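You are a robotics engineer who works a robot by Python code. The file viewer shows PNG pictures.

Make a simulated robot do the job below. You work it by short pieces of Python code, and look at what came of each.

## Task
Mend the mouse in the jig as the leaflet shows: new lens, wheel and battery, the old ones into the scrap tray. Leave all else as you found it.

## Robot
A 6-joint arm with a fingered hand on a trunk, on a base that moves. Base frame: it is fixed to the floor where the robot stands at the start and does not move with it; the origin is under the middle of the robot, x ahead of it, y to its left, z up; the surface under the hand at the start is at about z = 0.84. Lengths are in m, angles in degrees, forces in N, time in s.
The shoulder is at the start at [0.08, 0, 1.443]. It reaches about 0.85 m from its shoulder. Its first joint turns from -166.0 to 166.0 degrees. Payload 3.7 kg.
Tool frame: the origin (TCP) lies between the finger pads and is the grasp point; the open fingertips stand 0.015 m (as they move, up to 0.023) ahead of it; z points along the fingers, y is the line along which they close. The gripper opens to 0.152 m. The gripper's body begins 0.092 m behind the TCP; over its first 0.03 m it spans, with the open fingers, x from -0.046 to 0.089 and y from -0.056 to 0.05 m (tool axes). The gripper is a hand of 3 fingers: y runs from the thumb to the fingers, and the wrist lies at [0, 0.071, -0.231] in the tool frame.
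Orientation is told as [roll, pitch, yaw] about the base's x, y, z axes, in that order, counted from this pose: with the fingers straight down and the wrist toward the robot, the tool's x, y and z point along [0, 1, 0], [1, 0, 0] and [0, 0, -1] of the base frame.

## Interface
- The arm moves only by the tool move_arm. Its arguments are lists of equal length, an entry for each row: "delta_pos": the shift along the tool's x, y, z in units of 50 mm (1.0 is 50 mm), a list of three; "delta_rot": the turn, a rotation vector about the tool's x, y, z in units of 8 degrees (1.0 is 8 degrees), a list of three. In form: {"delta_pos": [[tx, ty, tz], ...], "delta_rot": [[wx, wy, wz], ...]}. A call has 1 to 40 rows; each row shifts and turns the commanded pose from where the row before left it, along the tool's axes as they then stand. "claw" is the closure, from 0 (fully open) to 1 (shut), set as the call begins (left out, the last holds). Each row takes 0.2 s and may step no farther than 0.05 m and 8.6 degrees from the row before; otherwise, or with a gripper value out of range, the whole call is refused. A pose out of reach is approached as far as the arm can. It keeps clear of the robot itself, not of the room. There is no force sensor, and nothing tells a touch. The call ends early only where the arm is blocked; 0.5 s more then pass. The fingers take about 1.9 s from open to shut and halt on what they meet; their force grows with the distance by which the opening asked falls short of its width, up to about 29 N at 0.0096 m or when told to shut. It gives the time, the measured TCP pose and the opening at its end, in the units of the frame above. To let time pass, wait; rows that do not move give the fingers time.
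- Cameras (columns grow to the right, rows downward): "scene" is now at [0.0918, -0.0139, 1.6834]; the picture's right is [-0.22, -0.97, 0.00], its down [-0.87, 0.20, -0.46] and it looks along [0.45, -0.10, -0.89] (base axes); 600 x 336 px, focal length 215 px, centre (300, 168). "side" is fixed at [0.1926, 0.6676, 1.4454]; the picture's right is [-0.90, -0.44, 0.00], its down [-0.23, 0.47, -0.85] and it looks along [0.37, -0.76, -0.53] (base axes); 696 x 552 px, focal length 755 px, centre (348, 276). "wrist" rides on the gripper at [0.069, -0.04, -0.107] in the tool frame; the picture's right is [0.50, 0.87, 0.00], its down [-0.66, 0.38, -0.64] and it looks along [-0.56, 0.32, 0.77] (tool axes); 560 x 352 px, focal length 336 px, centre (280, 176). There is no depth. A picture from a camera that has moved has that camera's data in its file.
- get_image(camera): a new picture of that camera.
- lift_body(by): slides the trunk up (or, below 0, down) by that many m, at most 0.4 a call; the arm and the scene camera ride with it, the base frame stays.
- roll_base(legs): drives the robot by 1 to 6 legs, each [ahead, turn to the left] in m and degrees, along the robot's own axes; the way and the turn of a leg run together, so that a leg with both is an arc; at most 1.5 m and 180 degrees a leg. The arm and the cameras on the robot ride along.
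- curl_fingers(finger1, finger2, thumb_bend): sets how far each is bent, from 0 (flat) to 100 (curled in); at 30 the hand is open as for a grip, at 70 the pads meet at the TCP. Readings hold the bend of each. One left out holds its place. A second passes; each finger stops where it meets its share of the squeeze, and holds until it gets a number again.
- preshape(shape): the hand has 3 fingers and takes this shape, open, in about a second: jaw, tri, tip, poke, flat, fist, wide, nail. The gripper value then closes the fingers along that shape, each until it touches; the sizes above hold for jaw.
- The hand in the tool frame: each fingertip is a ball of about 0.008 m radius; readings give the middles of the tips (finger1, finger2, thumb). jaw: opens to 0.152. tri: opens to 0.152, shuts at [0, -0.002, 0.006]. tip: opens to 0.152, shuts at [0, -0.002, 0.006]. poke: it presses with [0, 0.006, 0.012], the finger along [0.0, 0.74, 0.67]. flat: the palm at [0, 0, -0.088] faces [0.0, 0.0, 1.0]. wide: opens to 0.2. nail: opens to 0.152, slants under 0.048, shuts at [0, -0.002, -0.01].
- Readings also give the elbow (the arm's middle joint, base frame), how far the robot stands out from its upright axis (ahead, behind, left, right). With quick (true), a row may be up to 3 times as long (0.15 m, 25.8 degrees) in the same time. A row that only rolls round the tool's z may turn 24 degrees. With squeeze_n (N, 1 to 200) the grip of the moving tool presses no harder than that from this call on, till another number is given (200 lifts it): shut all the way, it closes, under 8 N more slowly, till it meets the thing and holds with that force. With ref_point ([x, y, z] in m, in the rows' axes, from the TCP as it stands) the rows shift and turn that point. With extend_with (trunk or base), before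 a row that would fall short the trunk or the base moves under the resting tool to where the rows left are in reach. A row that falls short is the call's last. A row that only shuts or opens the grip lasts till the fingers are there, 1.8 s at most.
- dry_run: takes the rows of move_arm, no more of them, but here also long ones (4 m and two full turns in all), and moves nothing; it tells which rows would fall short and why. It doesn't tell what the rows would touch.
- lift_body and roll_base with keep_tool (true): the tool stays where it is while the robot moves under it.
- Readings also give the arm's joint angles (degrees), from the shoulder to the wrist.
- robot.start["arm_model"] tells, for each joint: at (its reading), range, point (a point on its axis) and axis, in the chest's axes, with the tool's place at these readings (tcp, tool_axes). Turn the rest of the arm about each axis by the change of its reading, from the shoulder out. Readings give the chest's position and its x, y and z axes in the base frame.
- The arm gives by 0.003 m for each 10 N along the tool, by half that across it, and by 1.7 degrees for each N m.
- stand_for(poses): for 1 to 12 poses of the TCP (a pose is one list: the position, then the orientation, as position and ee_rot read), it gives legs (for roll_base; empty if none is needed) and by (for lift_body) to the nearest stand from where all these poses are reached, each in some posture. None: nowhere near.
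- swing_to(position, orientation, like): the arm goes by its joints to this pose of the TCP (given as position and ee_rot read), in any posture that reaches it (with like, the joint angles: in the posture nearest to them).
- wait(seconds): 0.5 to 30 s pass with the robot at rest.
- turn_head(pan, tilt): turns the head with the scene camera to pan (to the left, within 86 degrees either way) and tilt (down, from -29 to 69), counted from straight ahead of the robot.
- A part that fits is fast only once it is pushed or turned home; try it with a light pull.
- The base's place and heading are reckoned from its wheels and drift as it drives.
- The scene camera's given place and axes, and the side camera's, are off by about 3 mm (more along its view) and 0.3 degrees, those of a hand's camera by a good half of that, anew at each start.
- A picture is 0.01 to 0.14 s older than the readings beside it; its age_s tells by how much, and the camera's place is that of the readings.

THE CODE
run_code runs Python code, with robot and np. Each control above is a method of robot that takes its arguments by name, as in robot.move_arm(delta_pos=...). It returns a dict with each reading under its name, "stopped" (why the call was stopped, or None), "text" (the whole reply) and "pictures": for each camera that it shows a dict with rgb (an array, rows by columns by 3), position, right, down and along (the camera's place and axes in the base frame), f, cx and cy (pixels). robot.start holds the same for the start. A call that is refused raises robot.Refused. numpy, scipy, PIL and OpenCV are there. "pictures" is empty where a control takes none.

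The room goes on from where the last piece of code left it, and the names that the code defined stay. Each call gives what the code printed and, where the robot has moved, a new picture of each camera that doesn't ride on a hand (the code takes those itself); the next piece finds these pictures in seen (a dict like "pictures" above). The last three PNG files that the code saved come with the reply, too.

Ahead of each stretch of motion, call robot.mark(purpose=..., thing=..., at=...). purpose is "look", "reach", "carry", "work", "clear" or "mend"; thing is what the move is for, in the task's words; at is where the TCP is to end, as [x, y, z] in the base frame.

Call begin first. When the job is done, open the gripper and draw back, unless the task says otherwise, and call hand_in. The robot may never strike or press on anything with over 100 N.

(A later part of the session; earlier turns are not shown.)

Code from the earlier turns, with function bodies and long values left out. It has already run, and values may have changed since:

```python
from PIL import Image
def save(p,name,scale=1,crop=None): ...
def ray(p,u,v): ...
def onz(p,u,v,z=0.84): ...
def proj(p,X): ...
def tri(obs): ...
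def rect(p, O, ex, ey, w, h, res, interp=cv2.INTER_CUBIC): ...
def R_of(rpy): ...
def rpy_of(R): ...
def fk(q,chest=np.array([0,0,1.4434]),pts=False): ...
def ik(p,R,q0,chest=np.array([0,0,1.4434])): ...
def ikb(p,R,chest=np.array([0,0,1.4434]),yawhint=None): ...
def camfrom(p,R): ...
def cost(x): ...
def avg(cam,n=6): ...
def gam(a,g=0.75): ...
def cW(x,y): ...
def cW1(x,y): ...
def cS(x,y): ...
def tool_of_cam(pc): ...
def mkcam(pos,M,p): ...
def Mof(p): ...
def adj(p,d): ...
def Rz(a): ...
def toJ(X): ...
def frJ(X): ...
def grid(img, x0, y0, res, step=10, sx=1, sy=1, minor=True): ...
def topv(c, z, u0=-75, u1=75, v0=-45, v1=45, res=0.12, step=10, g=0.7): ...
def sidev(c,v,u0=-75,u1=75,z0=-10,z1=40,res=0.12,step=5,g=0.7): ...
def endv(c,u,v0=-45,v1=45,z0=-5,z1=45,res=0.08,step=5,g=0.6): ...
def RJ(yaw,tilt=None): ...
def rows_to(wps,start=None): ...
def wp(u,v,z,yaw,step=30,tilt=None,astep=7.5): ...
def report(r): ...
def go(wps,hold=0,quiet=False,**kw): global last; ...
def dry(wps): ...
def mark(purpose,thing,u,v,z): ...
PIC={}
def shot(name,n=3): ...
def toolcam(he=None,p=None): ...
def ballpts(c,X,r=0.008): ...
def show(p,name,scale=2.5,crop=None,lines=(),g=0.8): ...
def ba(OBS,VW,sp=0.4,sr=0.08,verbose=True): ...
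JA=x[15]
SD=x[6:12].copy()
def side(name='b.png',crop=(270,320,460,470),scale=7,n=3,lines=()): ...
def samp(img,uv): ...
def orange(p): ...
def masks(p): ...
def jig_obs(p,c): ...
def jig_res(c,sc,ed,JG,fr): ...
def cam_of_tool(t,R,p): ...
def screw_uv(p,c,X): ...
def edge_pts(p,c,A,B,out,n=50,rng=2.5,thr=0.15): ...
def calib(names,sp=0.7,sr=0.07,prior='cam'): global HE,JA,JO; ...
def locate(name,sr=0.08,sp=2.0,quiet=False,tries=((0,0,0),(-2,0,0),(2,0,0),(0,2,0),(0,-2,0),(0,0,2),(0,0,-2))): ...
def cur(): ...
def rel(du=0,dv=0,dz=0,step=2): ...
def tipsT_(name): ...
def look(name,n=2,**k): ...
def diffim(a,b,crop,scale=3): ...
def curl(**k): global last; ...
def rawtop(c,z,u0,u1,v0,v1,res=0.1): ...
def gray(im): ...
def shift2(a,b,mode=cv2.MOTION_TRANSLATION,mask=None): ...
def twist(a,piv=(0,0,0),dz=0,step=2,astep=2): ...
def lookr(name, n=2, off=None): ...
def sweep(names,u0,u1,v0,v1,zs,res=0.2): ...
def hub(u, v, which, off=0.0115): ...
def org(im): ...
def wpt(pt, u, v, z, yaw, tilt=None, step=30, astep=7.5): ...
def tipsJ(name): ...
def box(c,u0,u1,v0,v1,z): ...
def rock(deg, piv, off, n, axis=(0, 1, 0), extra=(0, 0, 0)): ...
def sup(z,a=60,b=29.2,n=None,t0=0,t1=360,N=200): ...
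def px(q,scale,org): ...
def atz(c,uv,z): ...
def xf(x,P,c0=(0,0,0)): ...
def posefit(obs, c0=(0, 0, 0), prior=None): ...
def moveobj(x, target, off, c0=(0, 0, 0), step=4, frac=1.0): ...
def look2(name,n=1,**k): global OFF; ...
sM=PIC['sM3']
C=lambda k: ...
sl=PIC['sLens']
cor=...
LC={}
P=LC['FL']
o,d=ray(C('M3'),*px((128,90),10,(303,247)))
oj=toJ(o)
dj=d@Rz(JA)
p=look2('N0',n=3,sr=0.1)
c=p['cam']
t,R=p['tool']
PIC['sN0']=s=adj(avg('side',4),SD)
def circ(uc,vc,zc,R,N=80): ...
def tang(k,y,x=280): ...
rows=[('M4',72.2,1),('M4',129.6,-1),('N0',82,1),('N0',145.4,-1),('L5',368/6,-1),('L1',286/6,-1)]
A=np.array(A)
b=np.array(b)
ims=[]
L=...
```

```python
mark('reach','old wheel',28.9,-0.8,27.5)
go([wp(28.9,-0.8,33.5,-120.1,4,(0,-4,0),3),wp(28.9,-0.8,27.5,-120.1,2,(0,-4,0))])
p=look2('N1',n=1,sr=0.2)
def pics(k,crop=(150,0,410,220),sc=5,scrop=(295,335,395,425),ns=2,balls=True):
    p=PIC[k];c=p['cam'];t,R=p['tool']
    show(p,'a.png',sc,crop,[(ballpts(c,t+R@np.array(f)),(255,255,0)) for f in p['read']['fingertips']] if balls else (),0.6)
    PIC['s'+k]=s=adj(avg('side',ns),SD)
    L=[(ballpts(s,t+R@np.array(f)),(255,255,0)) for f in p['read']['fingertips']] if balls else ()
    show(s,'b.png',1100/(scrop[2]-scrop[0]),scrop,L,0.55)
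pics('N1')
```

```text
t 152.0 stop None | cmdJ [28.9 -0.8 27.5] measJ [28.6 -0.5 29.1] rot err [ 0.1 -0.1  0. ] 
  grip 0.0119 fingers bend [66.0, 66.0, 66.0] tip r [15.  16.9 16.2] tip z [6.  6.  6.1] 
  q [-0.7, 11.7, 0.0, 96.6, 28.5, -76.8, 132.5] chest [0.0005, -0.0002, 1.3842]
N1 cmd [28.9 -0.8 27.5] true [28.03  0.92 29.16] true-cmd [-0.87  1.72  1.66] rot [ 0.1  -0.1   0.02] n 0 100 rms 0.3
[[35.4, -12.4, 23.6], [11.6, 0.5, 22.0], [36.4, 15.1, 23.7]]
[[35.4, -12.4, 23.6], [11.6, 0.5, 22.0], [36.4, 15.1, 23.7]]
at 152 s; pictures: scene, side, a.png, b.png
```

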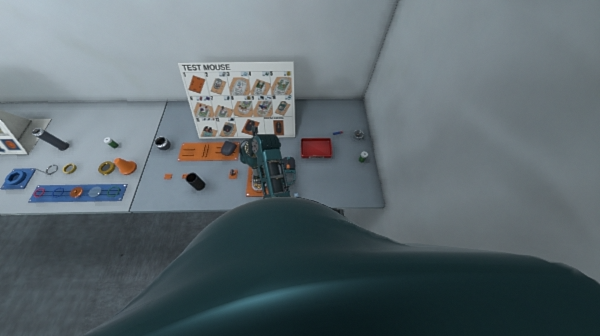

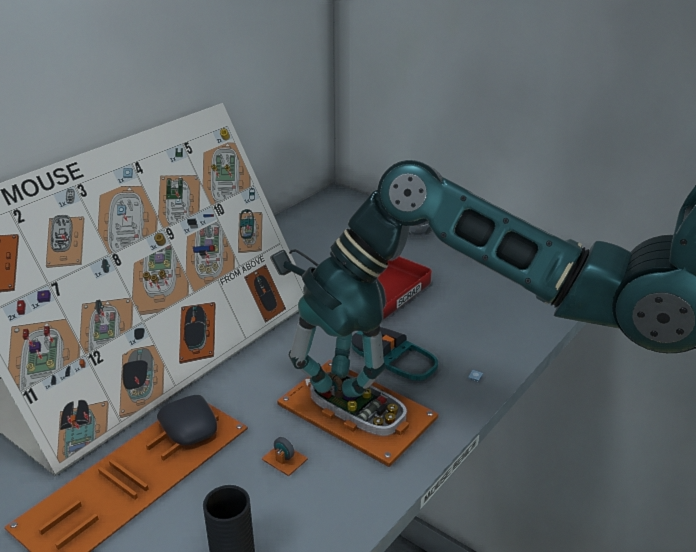

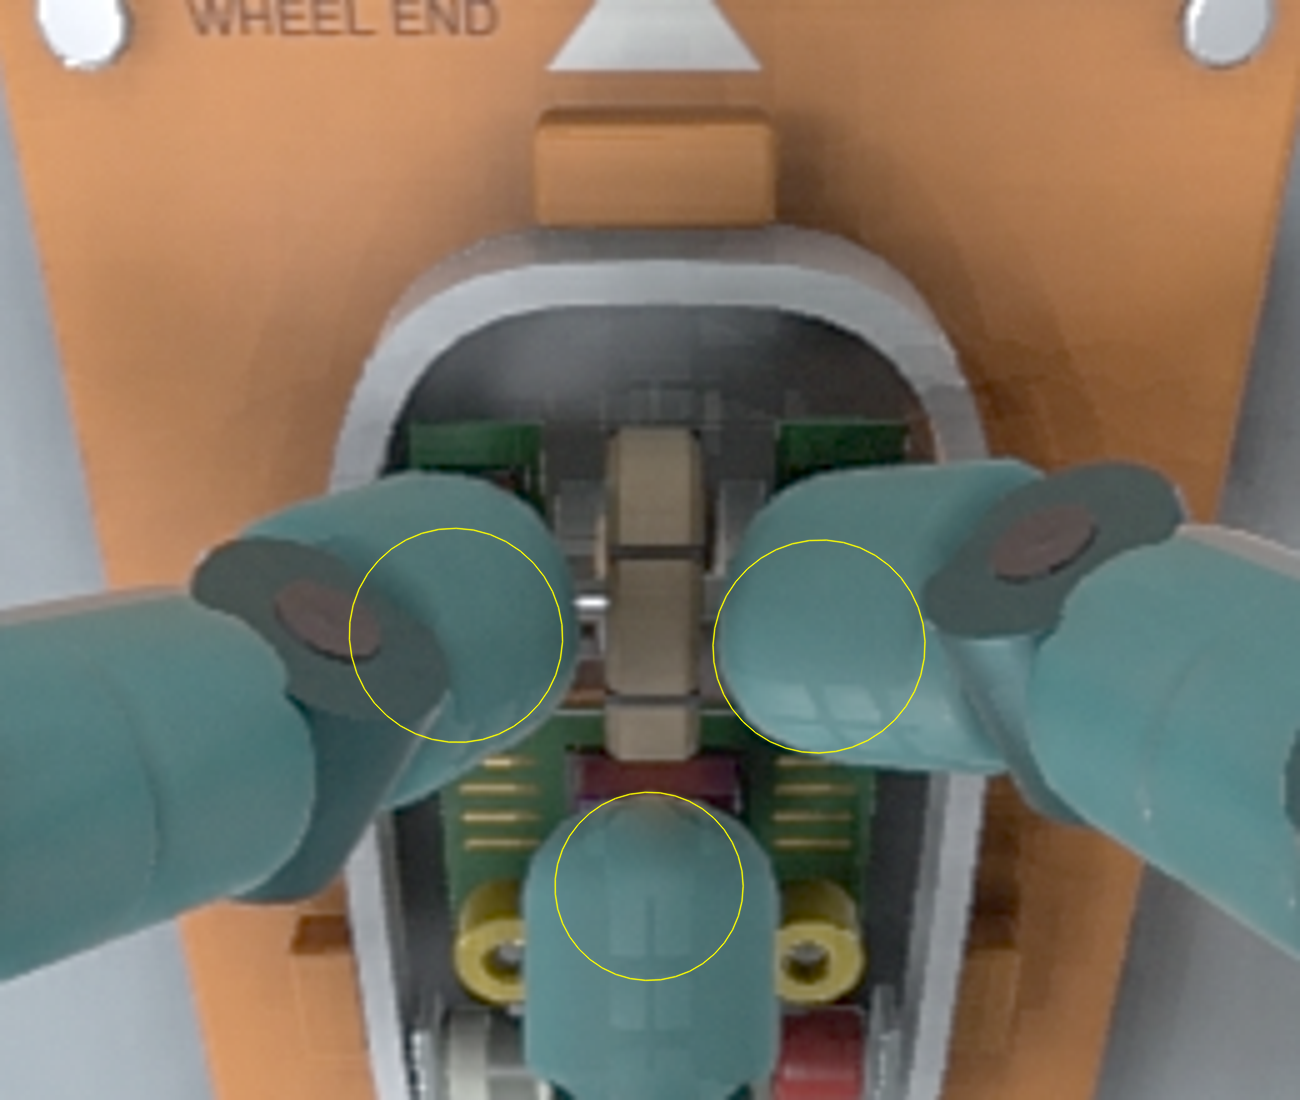

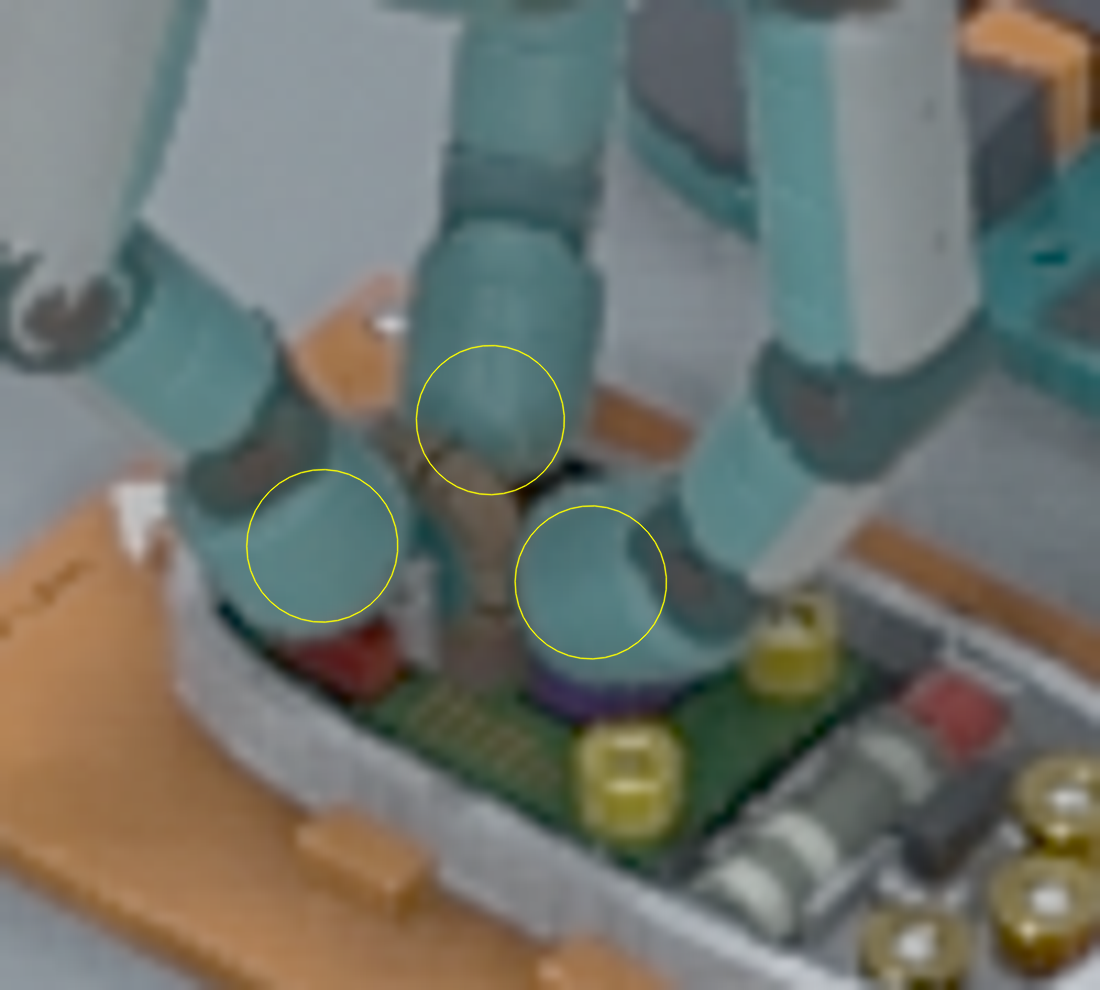

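```python
mark('work','old wheel',27.5,-1.1,29.5)
W_=rock(-3,(9.5,0.5,14),PIC['N1']['off'][:3],2,extra=(0.3,-0.3,-1.8))
go(W_)
curl(finger1=69.8,thumb_bend=69.2)
p=look2('N2',n=1,sr=0.2)
W_=rock(-8,(9.5,0.5,14),PIC['N2']['off'][:3],4,extra=(1.2,0,0))
go(W_)
p=look2('N3',n=1,sr=0.2)
pics('N3')
a=show(PIC['N2'],None,3.5,(160,0,400,220),(),0.6);b=show(PIC['N3'],None,3.5,(160,0,400,220),(),0.6)
Image.fromarray(np.hstack([a,b])).save('a.png')
```

```text
t 152.8 stop None | cmdJ [28.4 -1.1 26.6] measJ [28.8 -0.1 30.7] rot err [ 0.4 -0.1  0. ] 
  grip 0.012 fingers bend [66.0, 65.0, 66.0] tip r [15.  17.7 16.2] tip z [6.  5.8 6.1] 
  q [-0.9, 9.7, 0.0, 98.9, 28.3, -74.3, 131.3] chest [-0.0, -0.0005, 1.3842]
t 154.0 stop None | cmdJ [28.4 -1.1 26.6] measJ [29.1 -1.2 30.8] rot err [ 0.2 -0.5 -0.1] 
  grip 0.0037 fingers bend [68.0, 64.0, 68.0] tip r [12.  19.6 10.5] tip z [6.8 6.4 5.9] 
  q [-1.0, 9.6, 0.0, 99.2, 28.0, -74.1, 131.2] chest [0.0002, -0.0007, 1.3841]
N2 cmd [28.4 -1.1 26.6] true [28.91 -0.24 29.82] true-cmd [0.53 0.86 3.17] rot [ 0.18 -0.48 -0.14] n 0 101 rms 0.3
[[36.2, -10.4, 23.9], [10.4, -0.4, 20.9], [34.8, 8.9, 24.7]]
[[36.2, -10.4, 23.9], [10.4, -0.4, 20.9], [34.8, 8.9, 24.7]]
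t 155.5 stop None | cmdJ [27.2 -1.1 29.2] measJ [27.   0.  32.4] rot err [ 0.3 -0.2  0.2] 
  grip 0.0022 fingers bend [68.0, 66.0, 68.0] tip r [12.  16.2  7.7] tip z [6.8 6.3 3.2] 
  q [-2.2, 4.2, 0.0, 103.8, 27.3, -66.6, 127.5] chest [0.0004, -0.0002, 1.3841]
N3 cmd [27.2 -1.1 29.2] true [26.    1.92 33.49] true-cmd [-1.19  3.02  4.29] rot [ 0.21 -0.56  0.15] n 4 105 rms 0.39
[[34.1, -8.2, 28.6], [12.1, 2.4, 23.1], [29.5, 9.1, 31.2]]
[[34.1, -8.2, 28.6], [12.1, 2.4, 23.1], [29.5, 9.1, 31.2]]
at 156 s; pictures: scene, side, b.png, a.png
```

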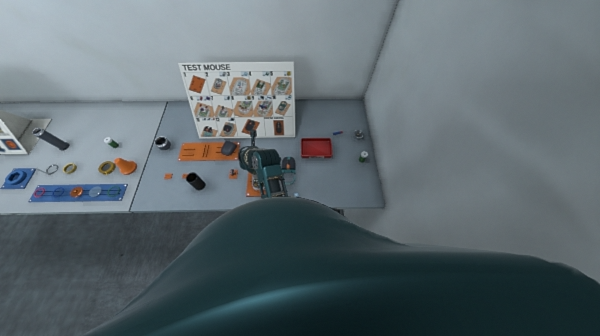

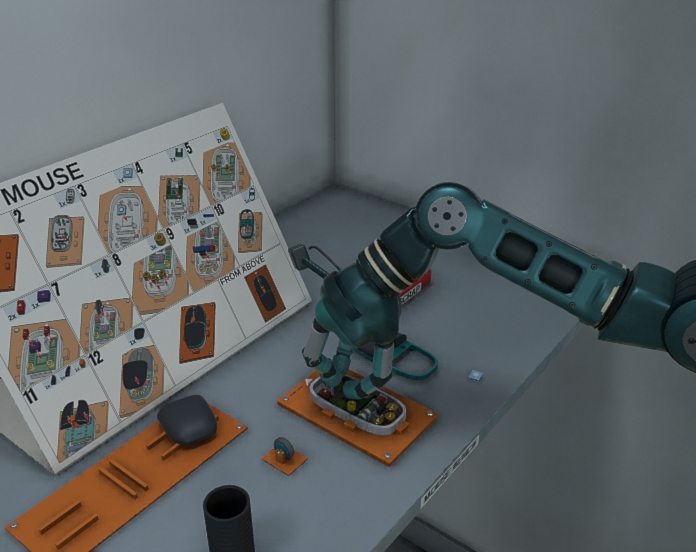

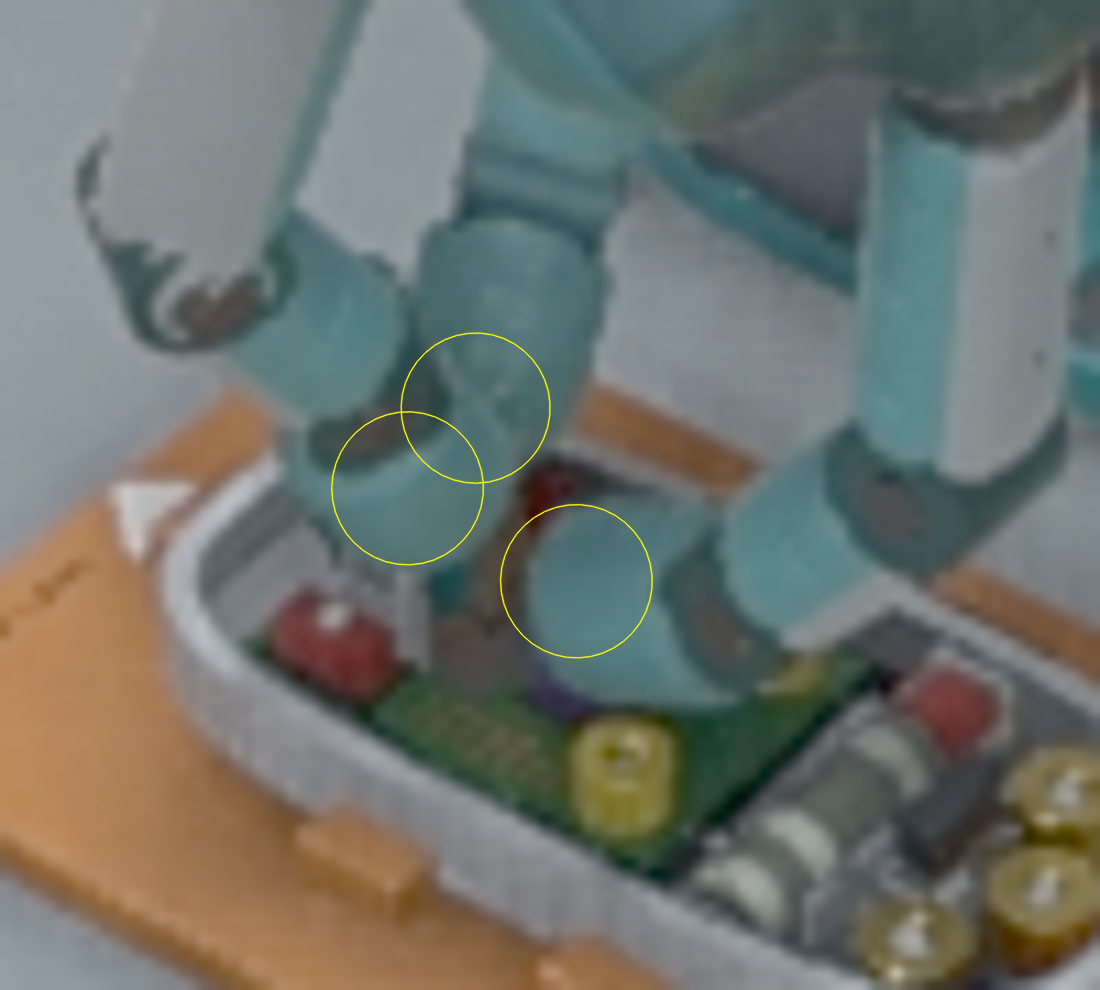

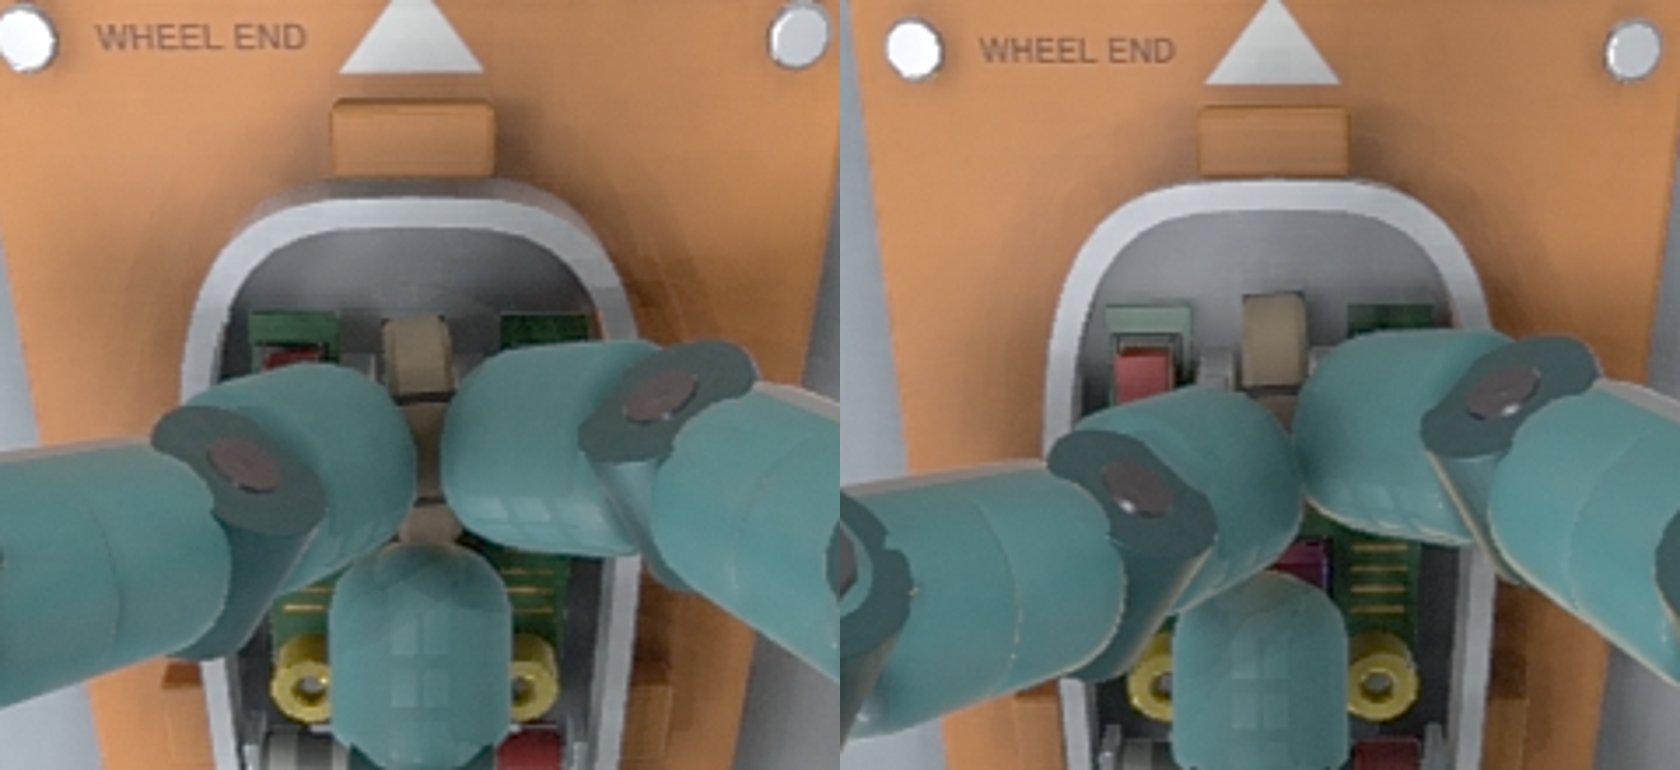

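```python
ims=[]
for k in ['N0','N1','N2','N3']:
    ims.append(topv(C(k),15,20,62,-14,14,0.05,2,0.6))
Image.fromarray(np.vstack([np.hstack(ims[:2]),np.hstack(ims[2:])])).save('a.png')
for k,y in [('N0',82),('N1',428/5),('N2',318/3.5),('N3',292/3.5)]:
    n,c0=tang(k,y);print(k,'front tangent residual',round(n@[34.8,15]+13.05-c0,2),n.round(2))
```

```text
N0 front tangent residual 0.1 [ 0.95 -0.3 ]
N1 front tangent residual -0.52 [ 0.93 -0.36]
N2 front tangent residual 0.22 [ 0.95 -0.32]
N3 front tangent residual -1.0 [ 0.99 -0.16]
at 156 s; pictures: a.png
```

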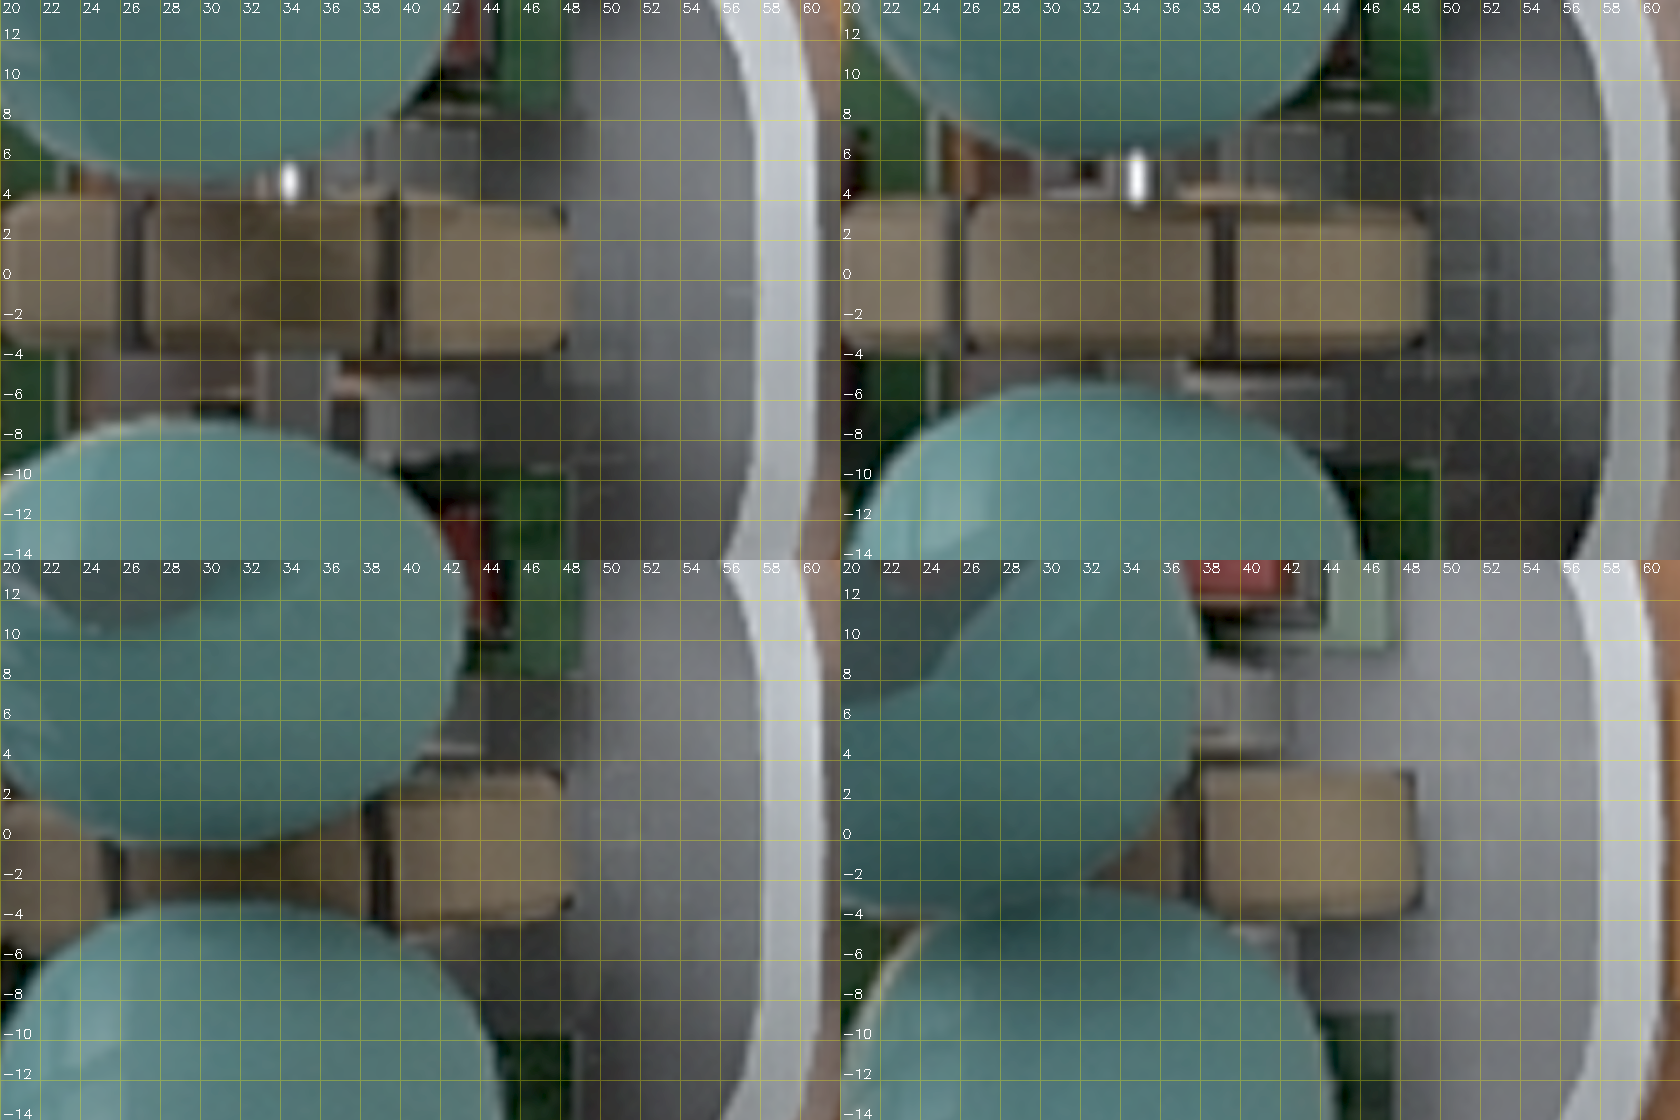

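```python
mark('mend','old wheel',29.6,-1.0,25.8)
curl(finger1=66,thumb_bend=66)
p=look2('N4',n=1,sr=0.2)
go([wp(29.6,-1.0,25.8,-120.1,2,(0,-3,0),3)])
p=look2('N5',n=1,sr=0.2)
pics('N5')
ims=[topv(C(k),15,20,62,-14,14,0.05,2,0.6) for k in ['N1','N3','N4','N5']]
Image.fromarray(np.vstack([np.hstack(ims[:2]),np.hstack(ims[2:])])).save('a.png')
for k in ['N1','N3','N4','N5']: print(k,toJ(C(k)['position']).round(1))
```

```text
t 157.0 stop None | cmdJ [27.2 -1.1 29.2] measJ [29.1 -1.4 31.1] rot err [ 0.1 -0.6  0.2] 
  grip 0.0099 fingers bend [67.0, 64.0, 66.0] tip r [13.9 19.6 15.4] tip z [6.7 4.9 5.3] 
  q [-2.2, 4.2, 0.0, 103.7, 27.2, -66.4, 127.4] chest [-0.0011, 0.0001, 1.3851]
N4 cmd [27.2 -1.1 29.2] true [25.28  0.77 30.71] true-cmd [-1.91  1.87  1.51] rot [ 0.12 -0.27  0.12] n 2 103 rms 0.43
[[33.8, -11.2, 26.1], [7.7, 0.5, 20.8], [34.0, 14.2, 27.6]]
[[33.8, -11.2, 26.1], [7.7, 0.5, 20.8], [34.0, 14.2, 27.6]]
t 158.9 stop None | cmdJ [29.6 -1.  25.8] measJ [30.6 -1.4 29.5] rot err [ 0.1 -0.5  0.2] 
  grip 0.009 fingers bend [68.0, 66.0, 66.0] tip r [13.  16.2 15.4] tip z [7.2 6.  5.3] 
  q [-0.4, 12.4, 0.0, 95.7, 28.7, -77.4, 132.5] chest [-0.0014, 0.0001, 1.3845]
N5 cmd [29.6 -1.  25.8] true [30.16 -0.09 29.25] true-cmd [0.56 0.91 3.45] rot [ 0.06 -0.38  0.07] n 0 101 rms 0.28
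[[37.7, -11.0, 22.5], [14.3, 0.2, 22.3], [38.1, 13.3, 24.4]]
[[37.7, -11.0, 22.5], [14.3, 0.2, 22.3], [38.1, 13.3, 24.4]]
N1 [ 96.6   0.3 137.1]
N3 [ 71.8   1.1 152.9]
N4 [ 71.7   0.2 149.9]
N5 [100.1  -0.6 136.3]
at 159 s; pictures: scene, side, b.png, a.png
```

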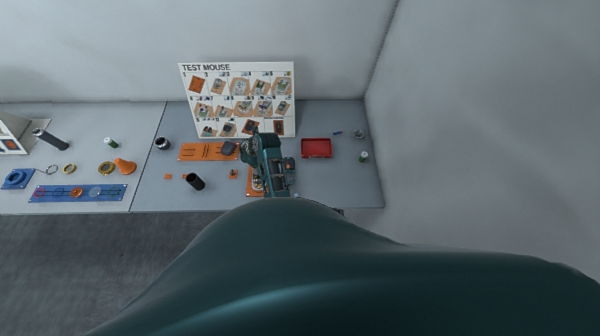

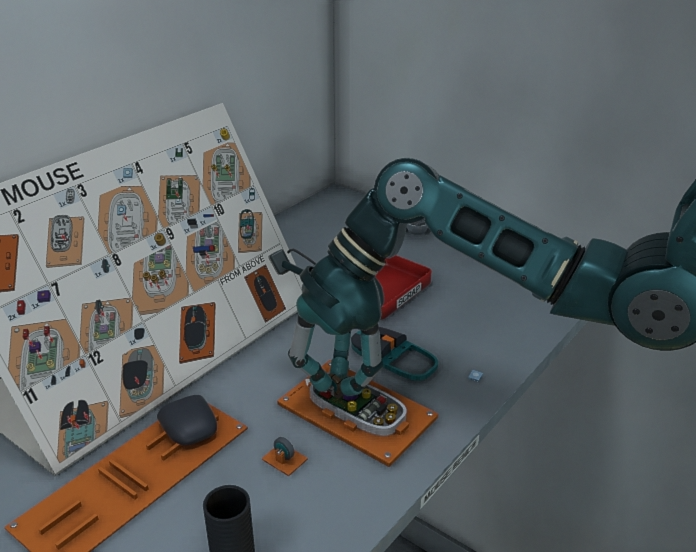

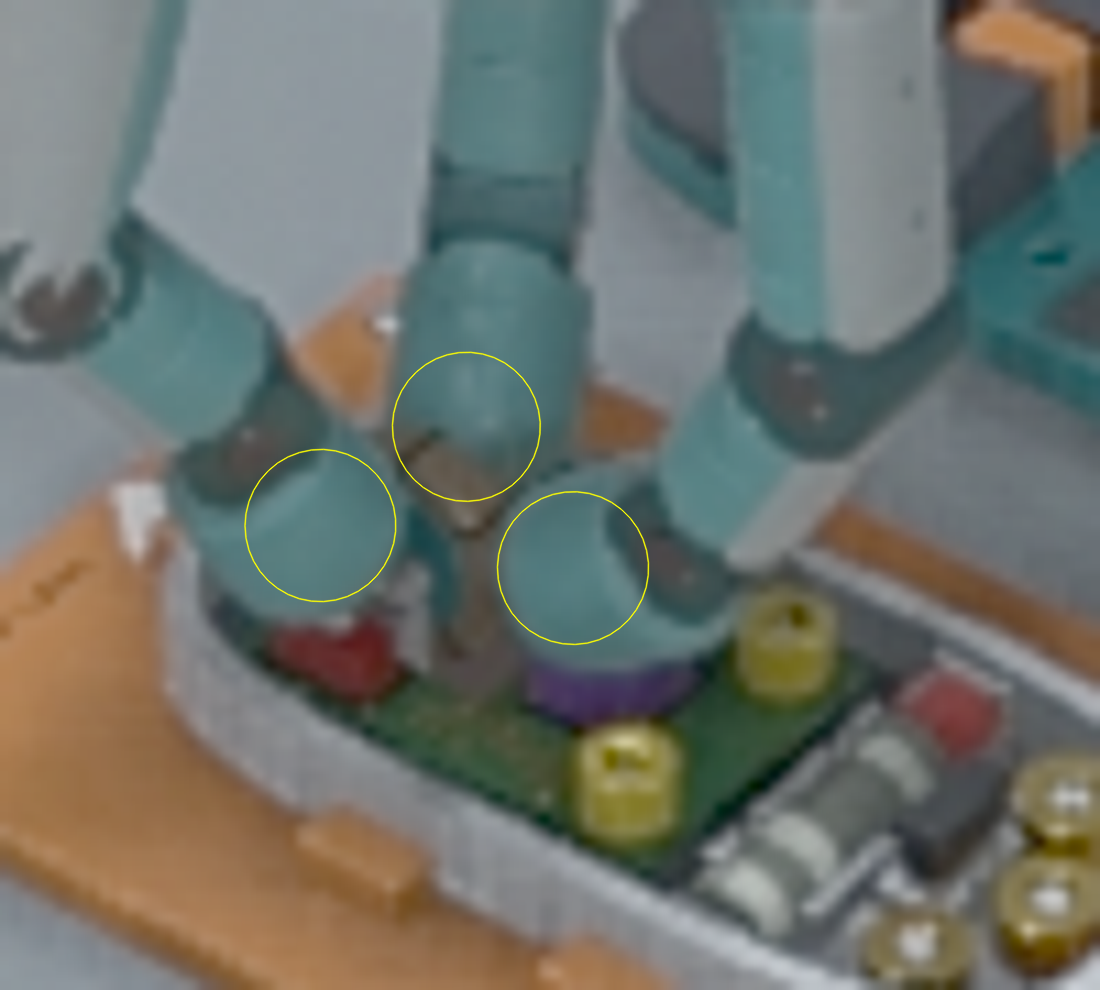

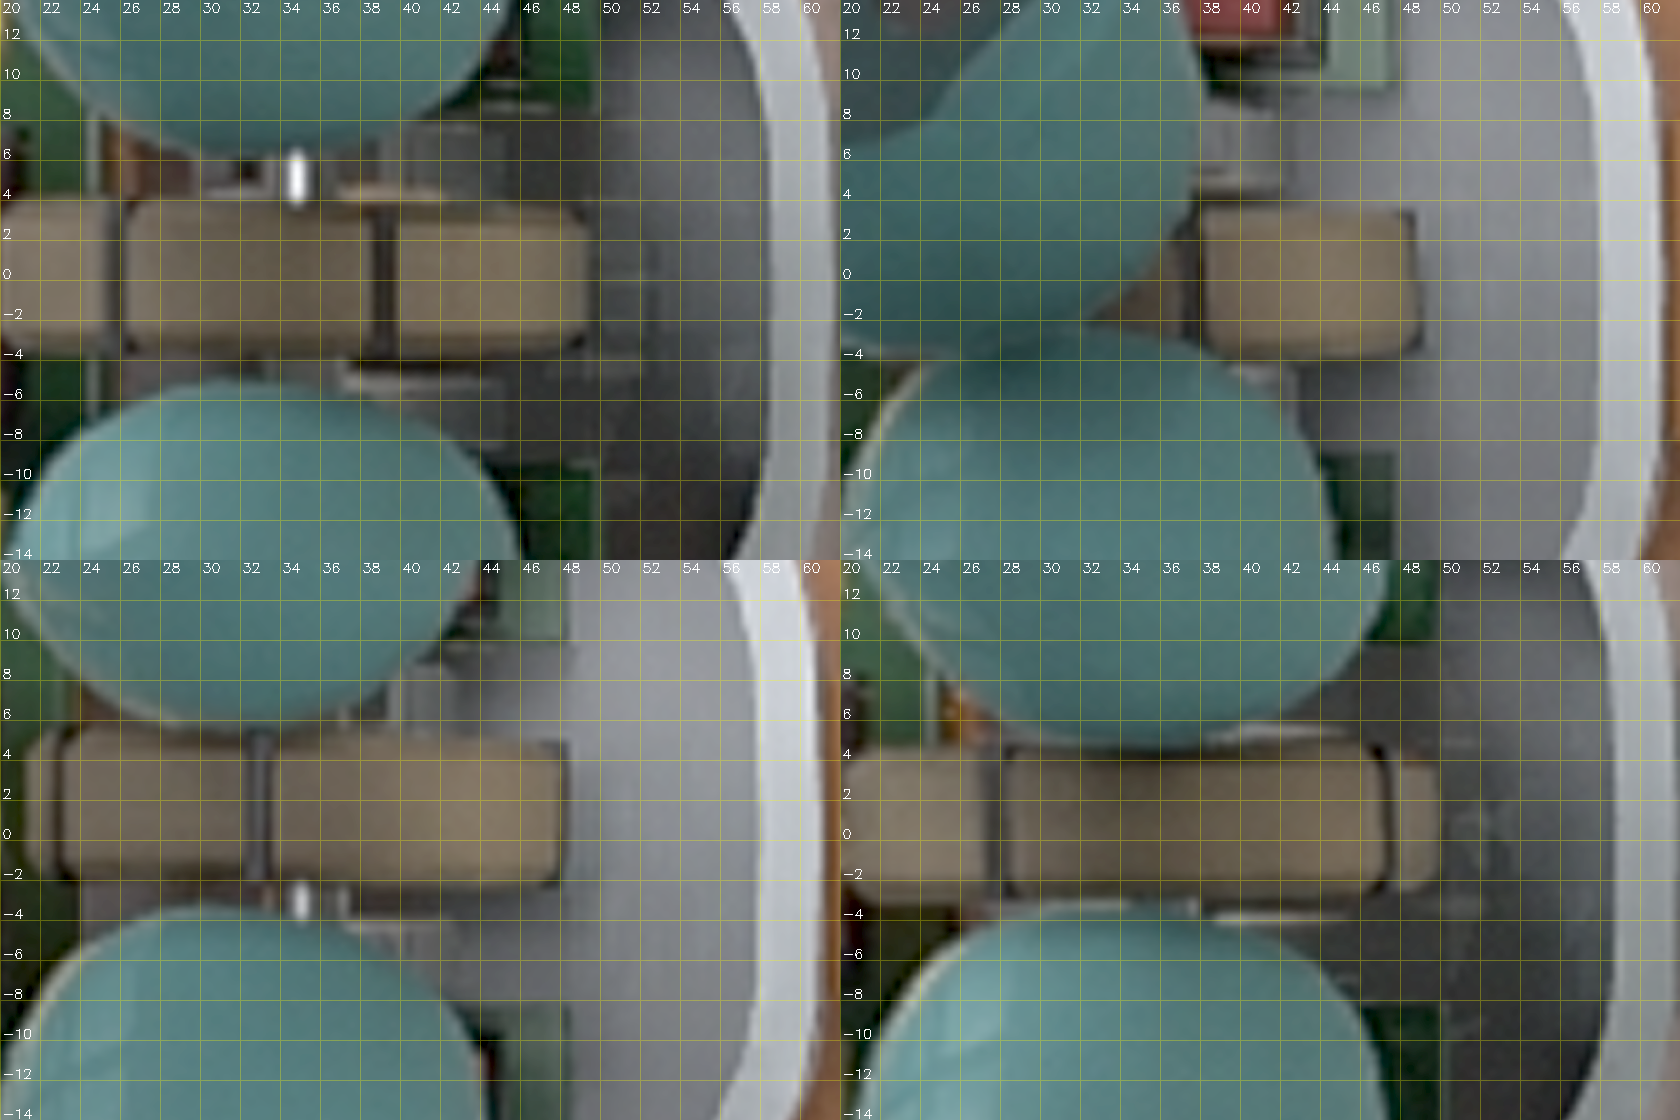

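```python
mark('work','old wheel',29.6,-0.6,33.5)
curl(finger1=69,thumb_bend=68.6)
p=look2('N6',n=1,sr=0.2)
go([rel(0,0.3,4.5,1.5)])
p=look2('N7',n=1,sr=0.2)
go([rel(0,0,3,1.5)])
p=look2('N8',n=1,sr=0.2)
pics('N8',ns=3,balls=False)
ims=[show(PIC[k],None,3,(190,0,370,220),(),0.6) for k in ('N6','N7','N8')]
Image.fromarray(np.hstack(ims)).save('a.png')
```

```text
t 160.2 stop None | cmdJ [29.6 -1.  25.8] measJ [30.5 -1.6 29. ] rot err [ 0.2 -0.4  0.1] 
  grip 0.0059 fingers bend [68.0, 67.0, 67.0] tip r [12.2 15.  11.5] tip z [6.3 5.8 4.5] 
  q [-0.3, 12.4, 0.0, 95.7, 28.9, -77.3, 132.4] chest [-0.0012, -0.0003, 1.3844]
N6 cmd [29.6 -1.  25.8] true [29.89 -0.16 28.7 ] true-cmd [0.29 0.84 2.9 ] rot [ 0.16 -0.32  0.09] n 0 101 rms 0.25
[[36.0, -10.9, 22.7], [15.3, -1.3, 22.0], [35.7, 9.9, 24.6]]
[[36.0, -10.9, 22.7], [15.3, -1.3, 22.0], [35.7, 9.9, 24.6]]
t 161.5 stop None | cmdJ [29.6 -0.7 30.3] measJ [30.3 -2.4 31.2] rot err [-0.1 -0.   0. ] 
  grip 0.0067 fingers bend [69.0, 65.0, 66.0] tip r [12.4 16.9 13.3] tip z [5.3 6.9 4.9] 
  q [-0.4, 12.5, 0.0, 96.0, 28.6, -77.9, 132.8] chest [0.0011, -0.0012, 1.3847]
N7 cmd [29.6 -0.7 30.3] true [29.42 -0.81 30.04] true-cmd [-0.18 -0.11 -0.26] rot [ 0.03 -0.03  0.02] n 0 101 rms 0.27
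[[35.8, -11.5, 25.1], [12.9, -1.3, 22.3], [36.4, 10.7, 25.5]]
[[35.8, -11.5, 25.1], [12.9, -1.3, 22.3], [36.4, 10.7, 25.5]]
t 162.4 stop None | cmdJ [29.6 -0.7 33.3] measJ [29.9  0.4 31.6] rot err [ 0.1 -0.1  0. ] 
  grip 0.0052 fingers bend [67.0, 65.0, 67.0] tip r [13.  18.4 10.8] tip z [7.2 6.1 4.8] 
  q [-0.6, 12.5, 0.0, 96.4, 28.5, -78.2, 133.1] chest [0.0001, 0.0002, 1.3846]
N8 cmd [29.6 -0.7 33.3] true [29.27  1.13 32.66] true-cmd [-0.33  1.83 -0.64] rot [ 0.06 -0.07  0.09] n 0 99 rms 0.28
[[36.4, -9.9, 25.8], [11.2, 1.0, 25.6], [34.8, 10.6, 28.2]]
[[36.4, -9.9, 25.8], [11.2, 1.0, 25.6], [34.8, 10.6, 28.2]]
at 163 s; pictures: scene, side, b.png, a.png
```

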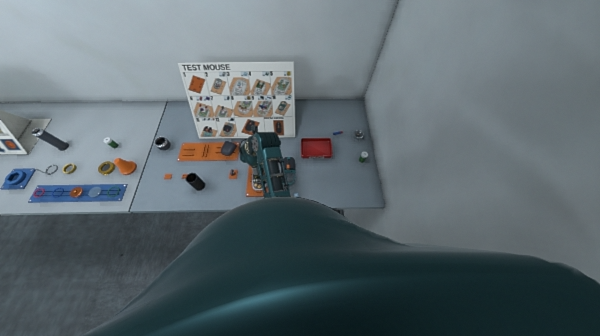

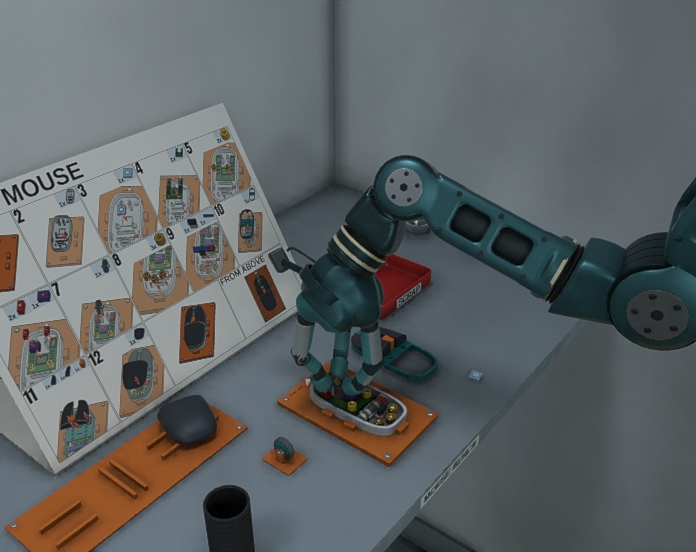

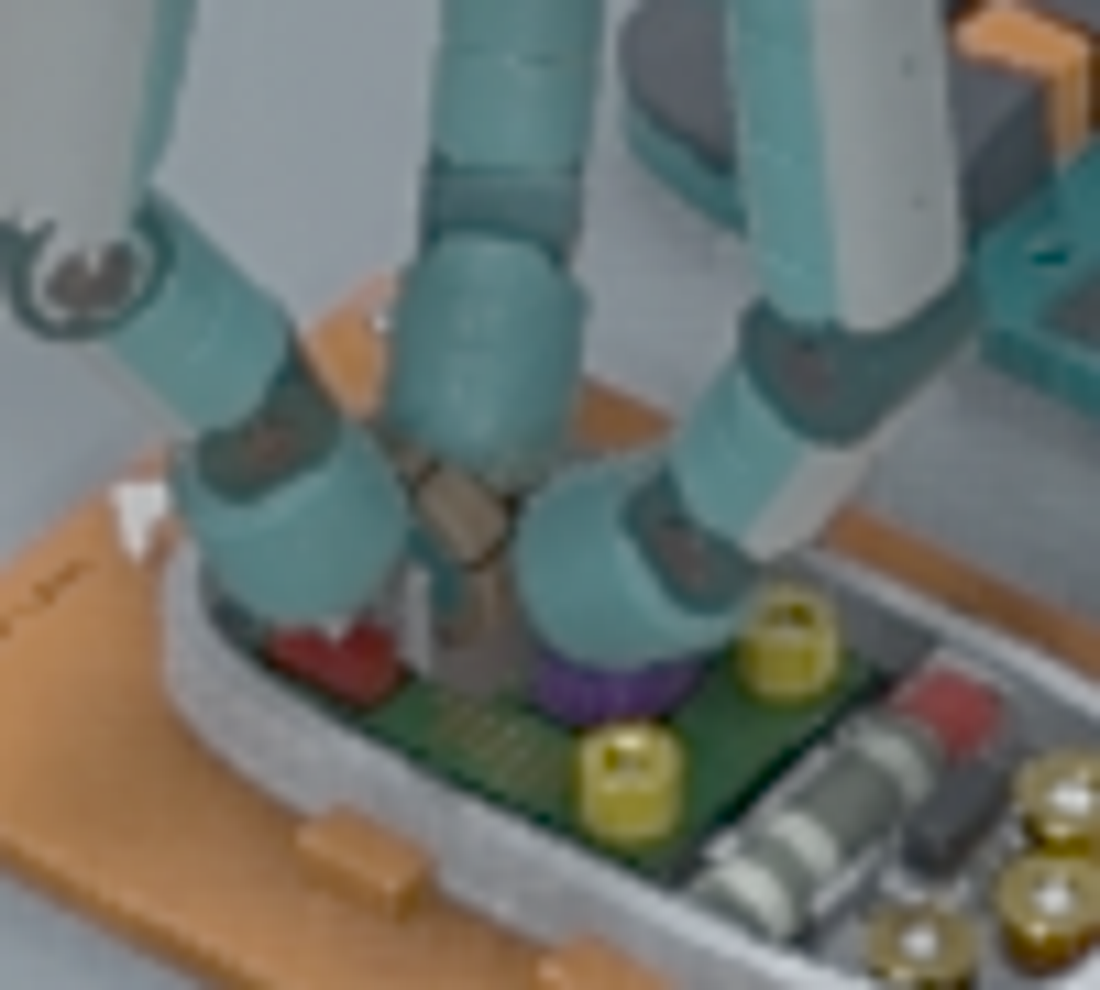

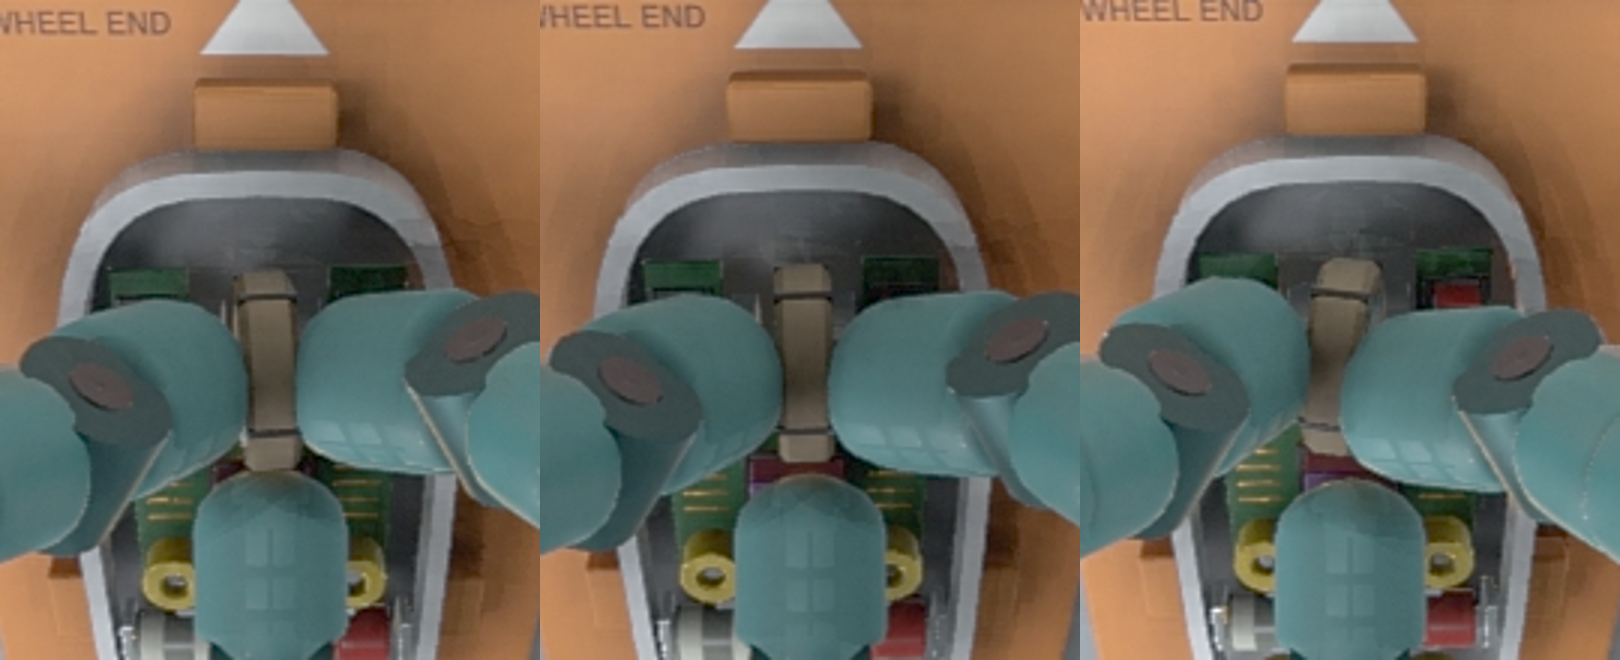

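```python
mark('carry','old wheel',29.6,-1.2,45)
go([rel(0,-0.5,5,2.5),rel(0,-0.5,12,3.5)])
p=look2('N9',n=1,sr=0.2)
pics('N9',crop=(170,0,390,220),ns=3,balls=False)
```

```text
t 164.4 stop None | cmdJ [29.6 -1.2 45.3] measJ [28.8 -0.8 45.4] rot err [ 0.1 -0.2  0.1] 
  grip 0.0048 fingers bend [70.0, 65.0, 67.0] tip r [ 7.4 17.1 14.2] tip z [6.  5.6 6. ] 
  q [-0.3, 12.8, 0.0, 98.7, 28.5, -80.5, 134.1] chest [-0.0002, 0.0003, 1.3846]
N9 cmd [29.6 -1.2 45.3] true [28.66 -0.25 44.31] true-cmd [-0.94  0.95 -0.99] rot [ 0.09 -0.08  0.08] n 0 97 rms 0.38
[[33.5, -6.1, 38.5], [11.9, -0.5, 37.8], [36.7, 11.7, 38.8]]
[[33.5, -6.1, 38.5], [11.9, -0.5, 37.8], [36.7, 11.7, 38.8]]
at 165 s; pictures: scene, side, a.png, b.png
```

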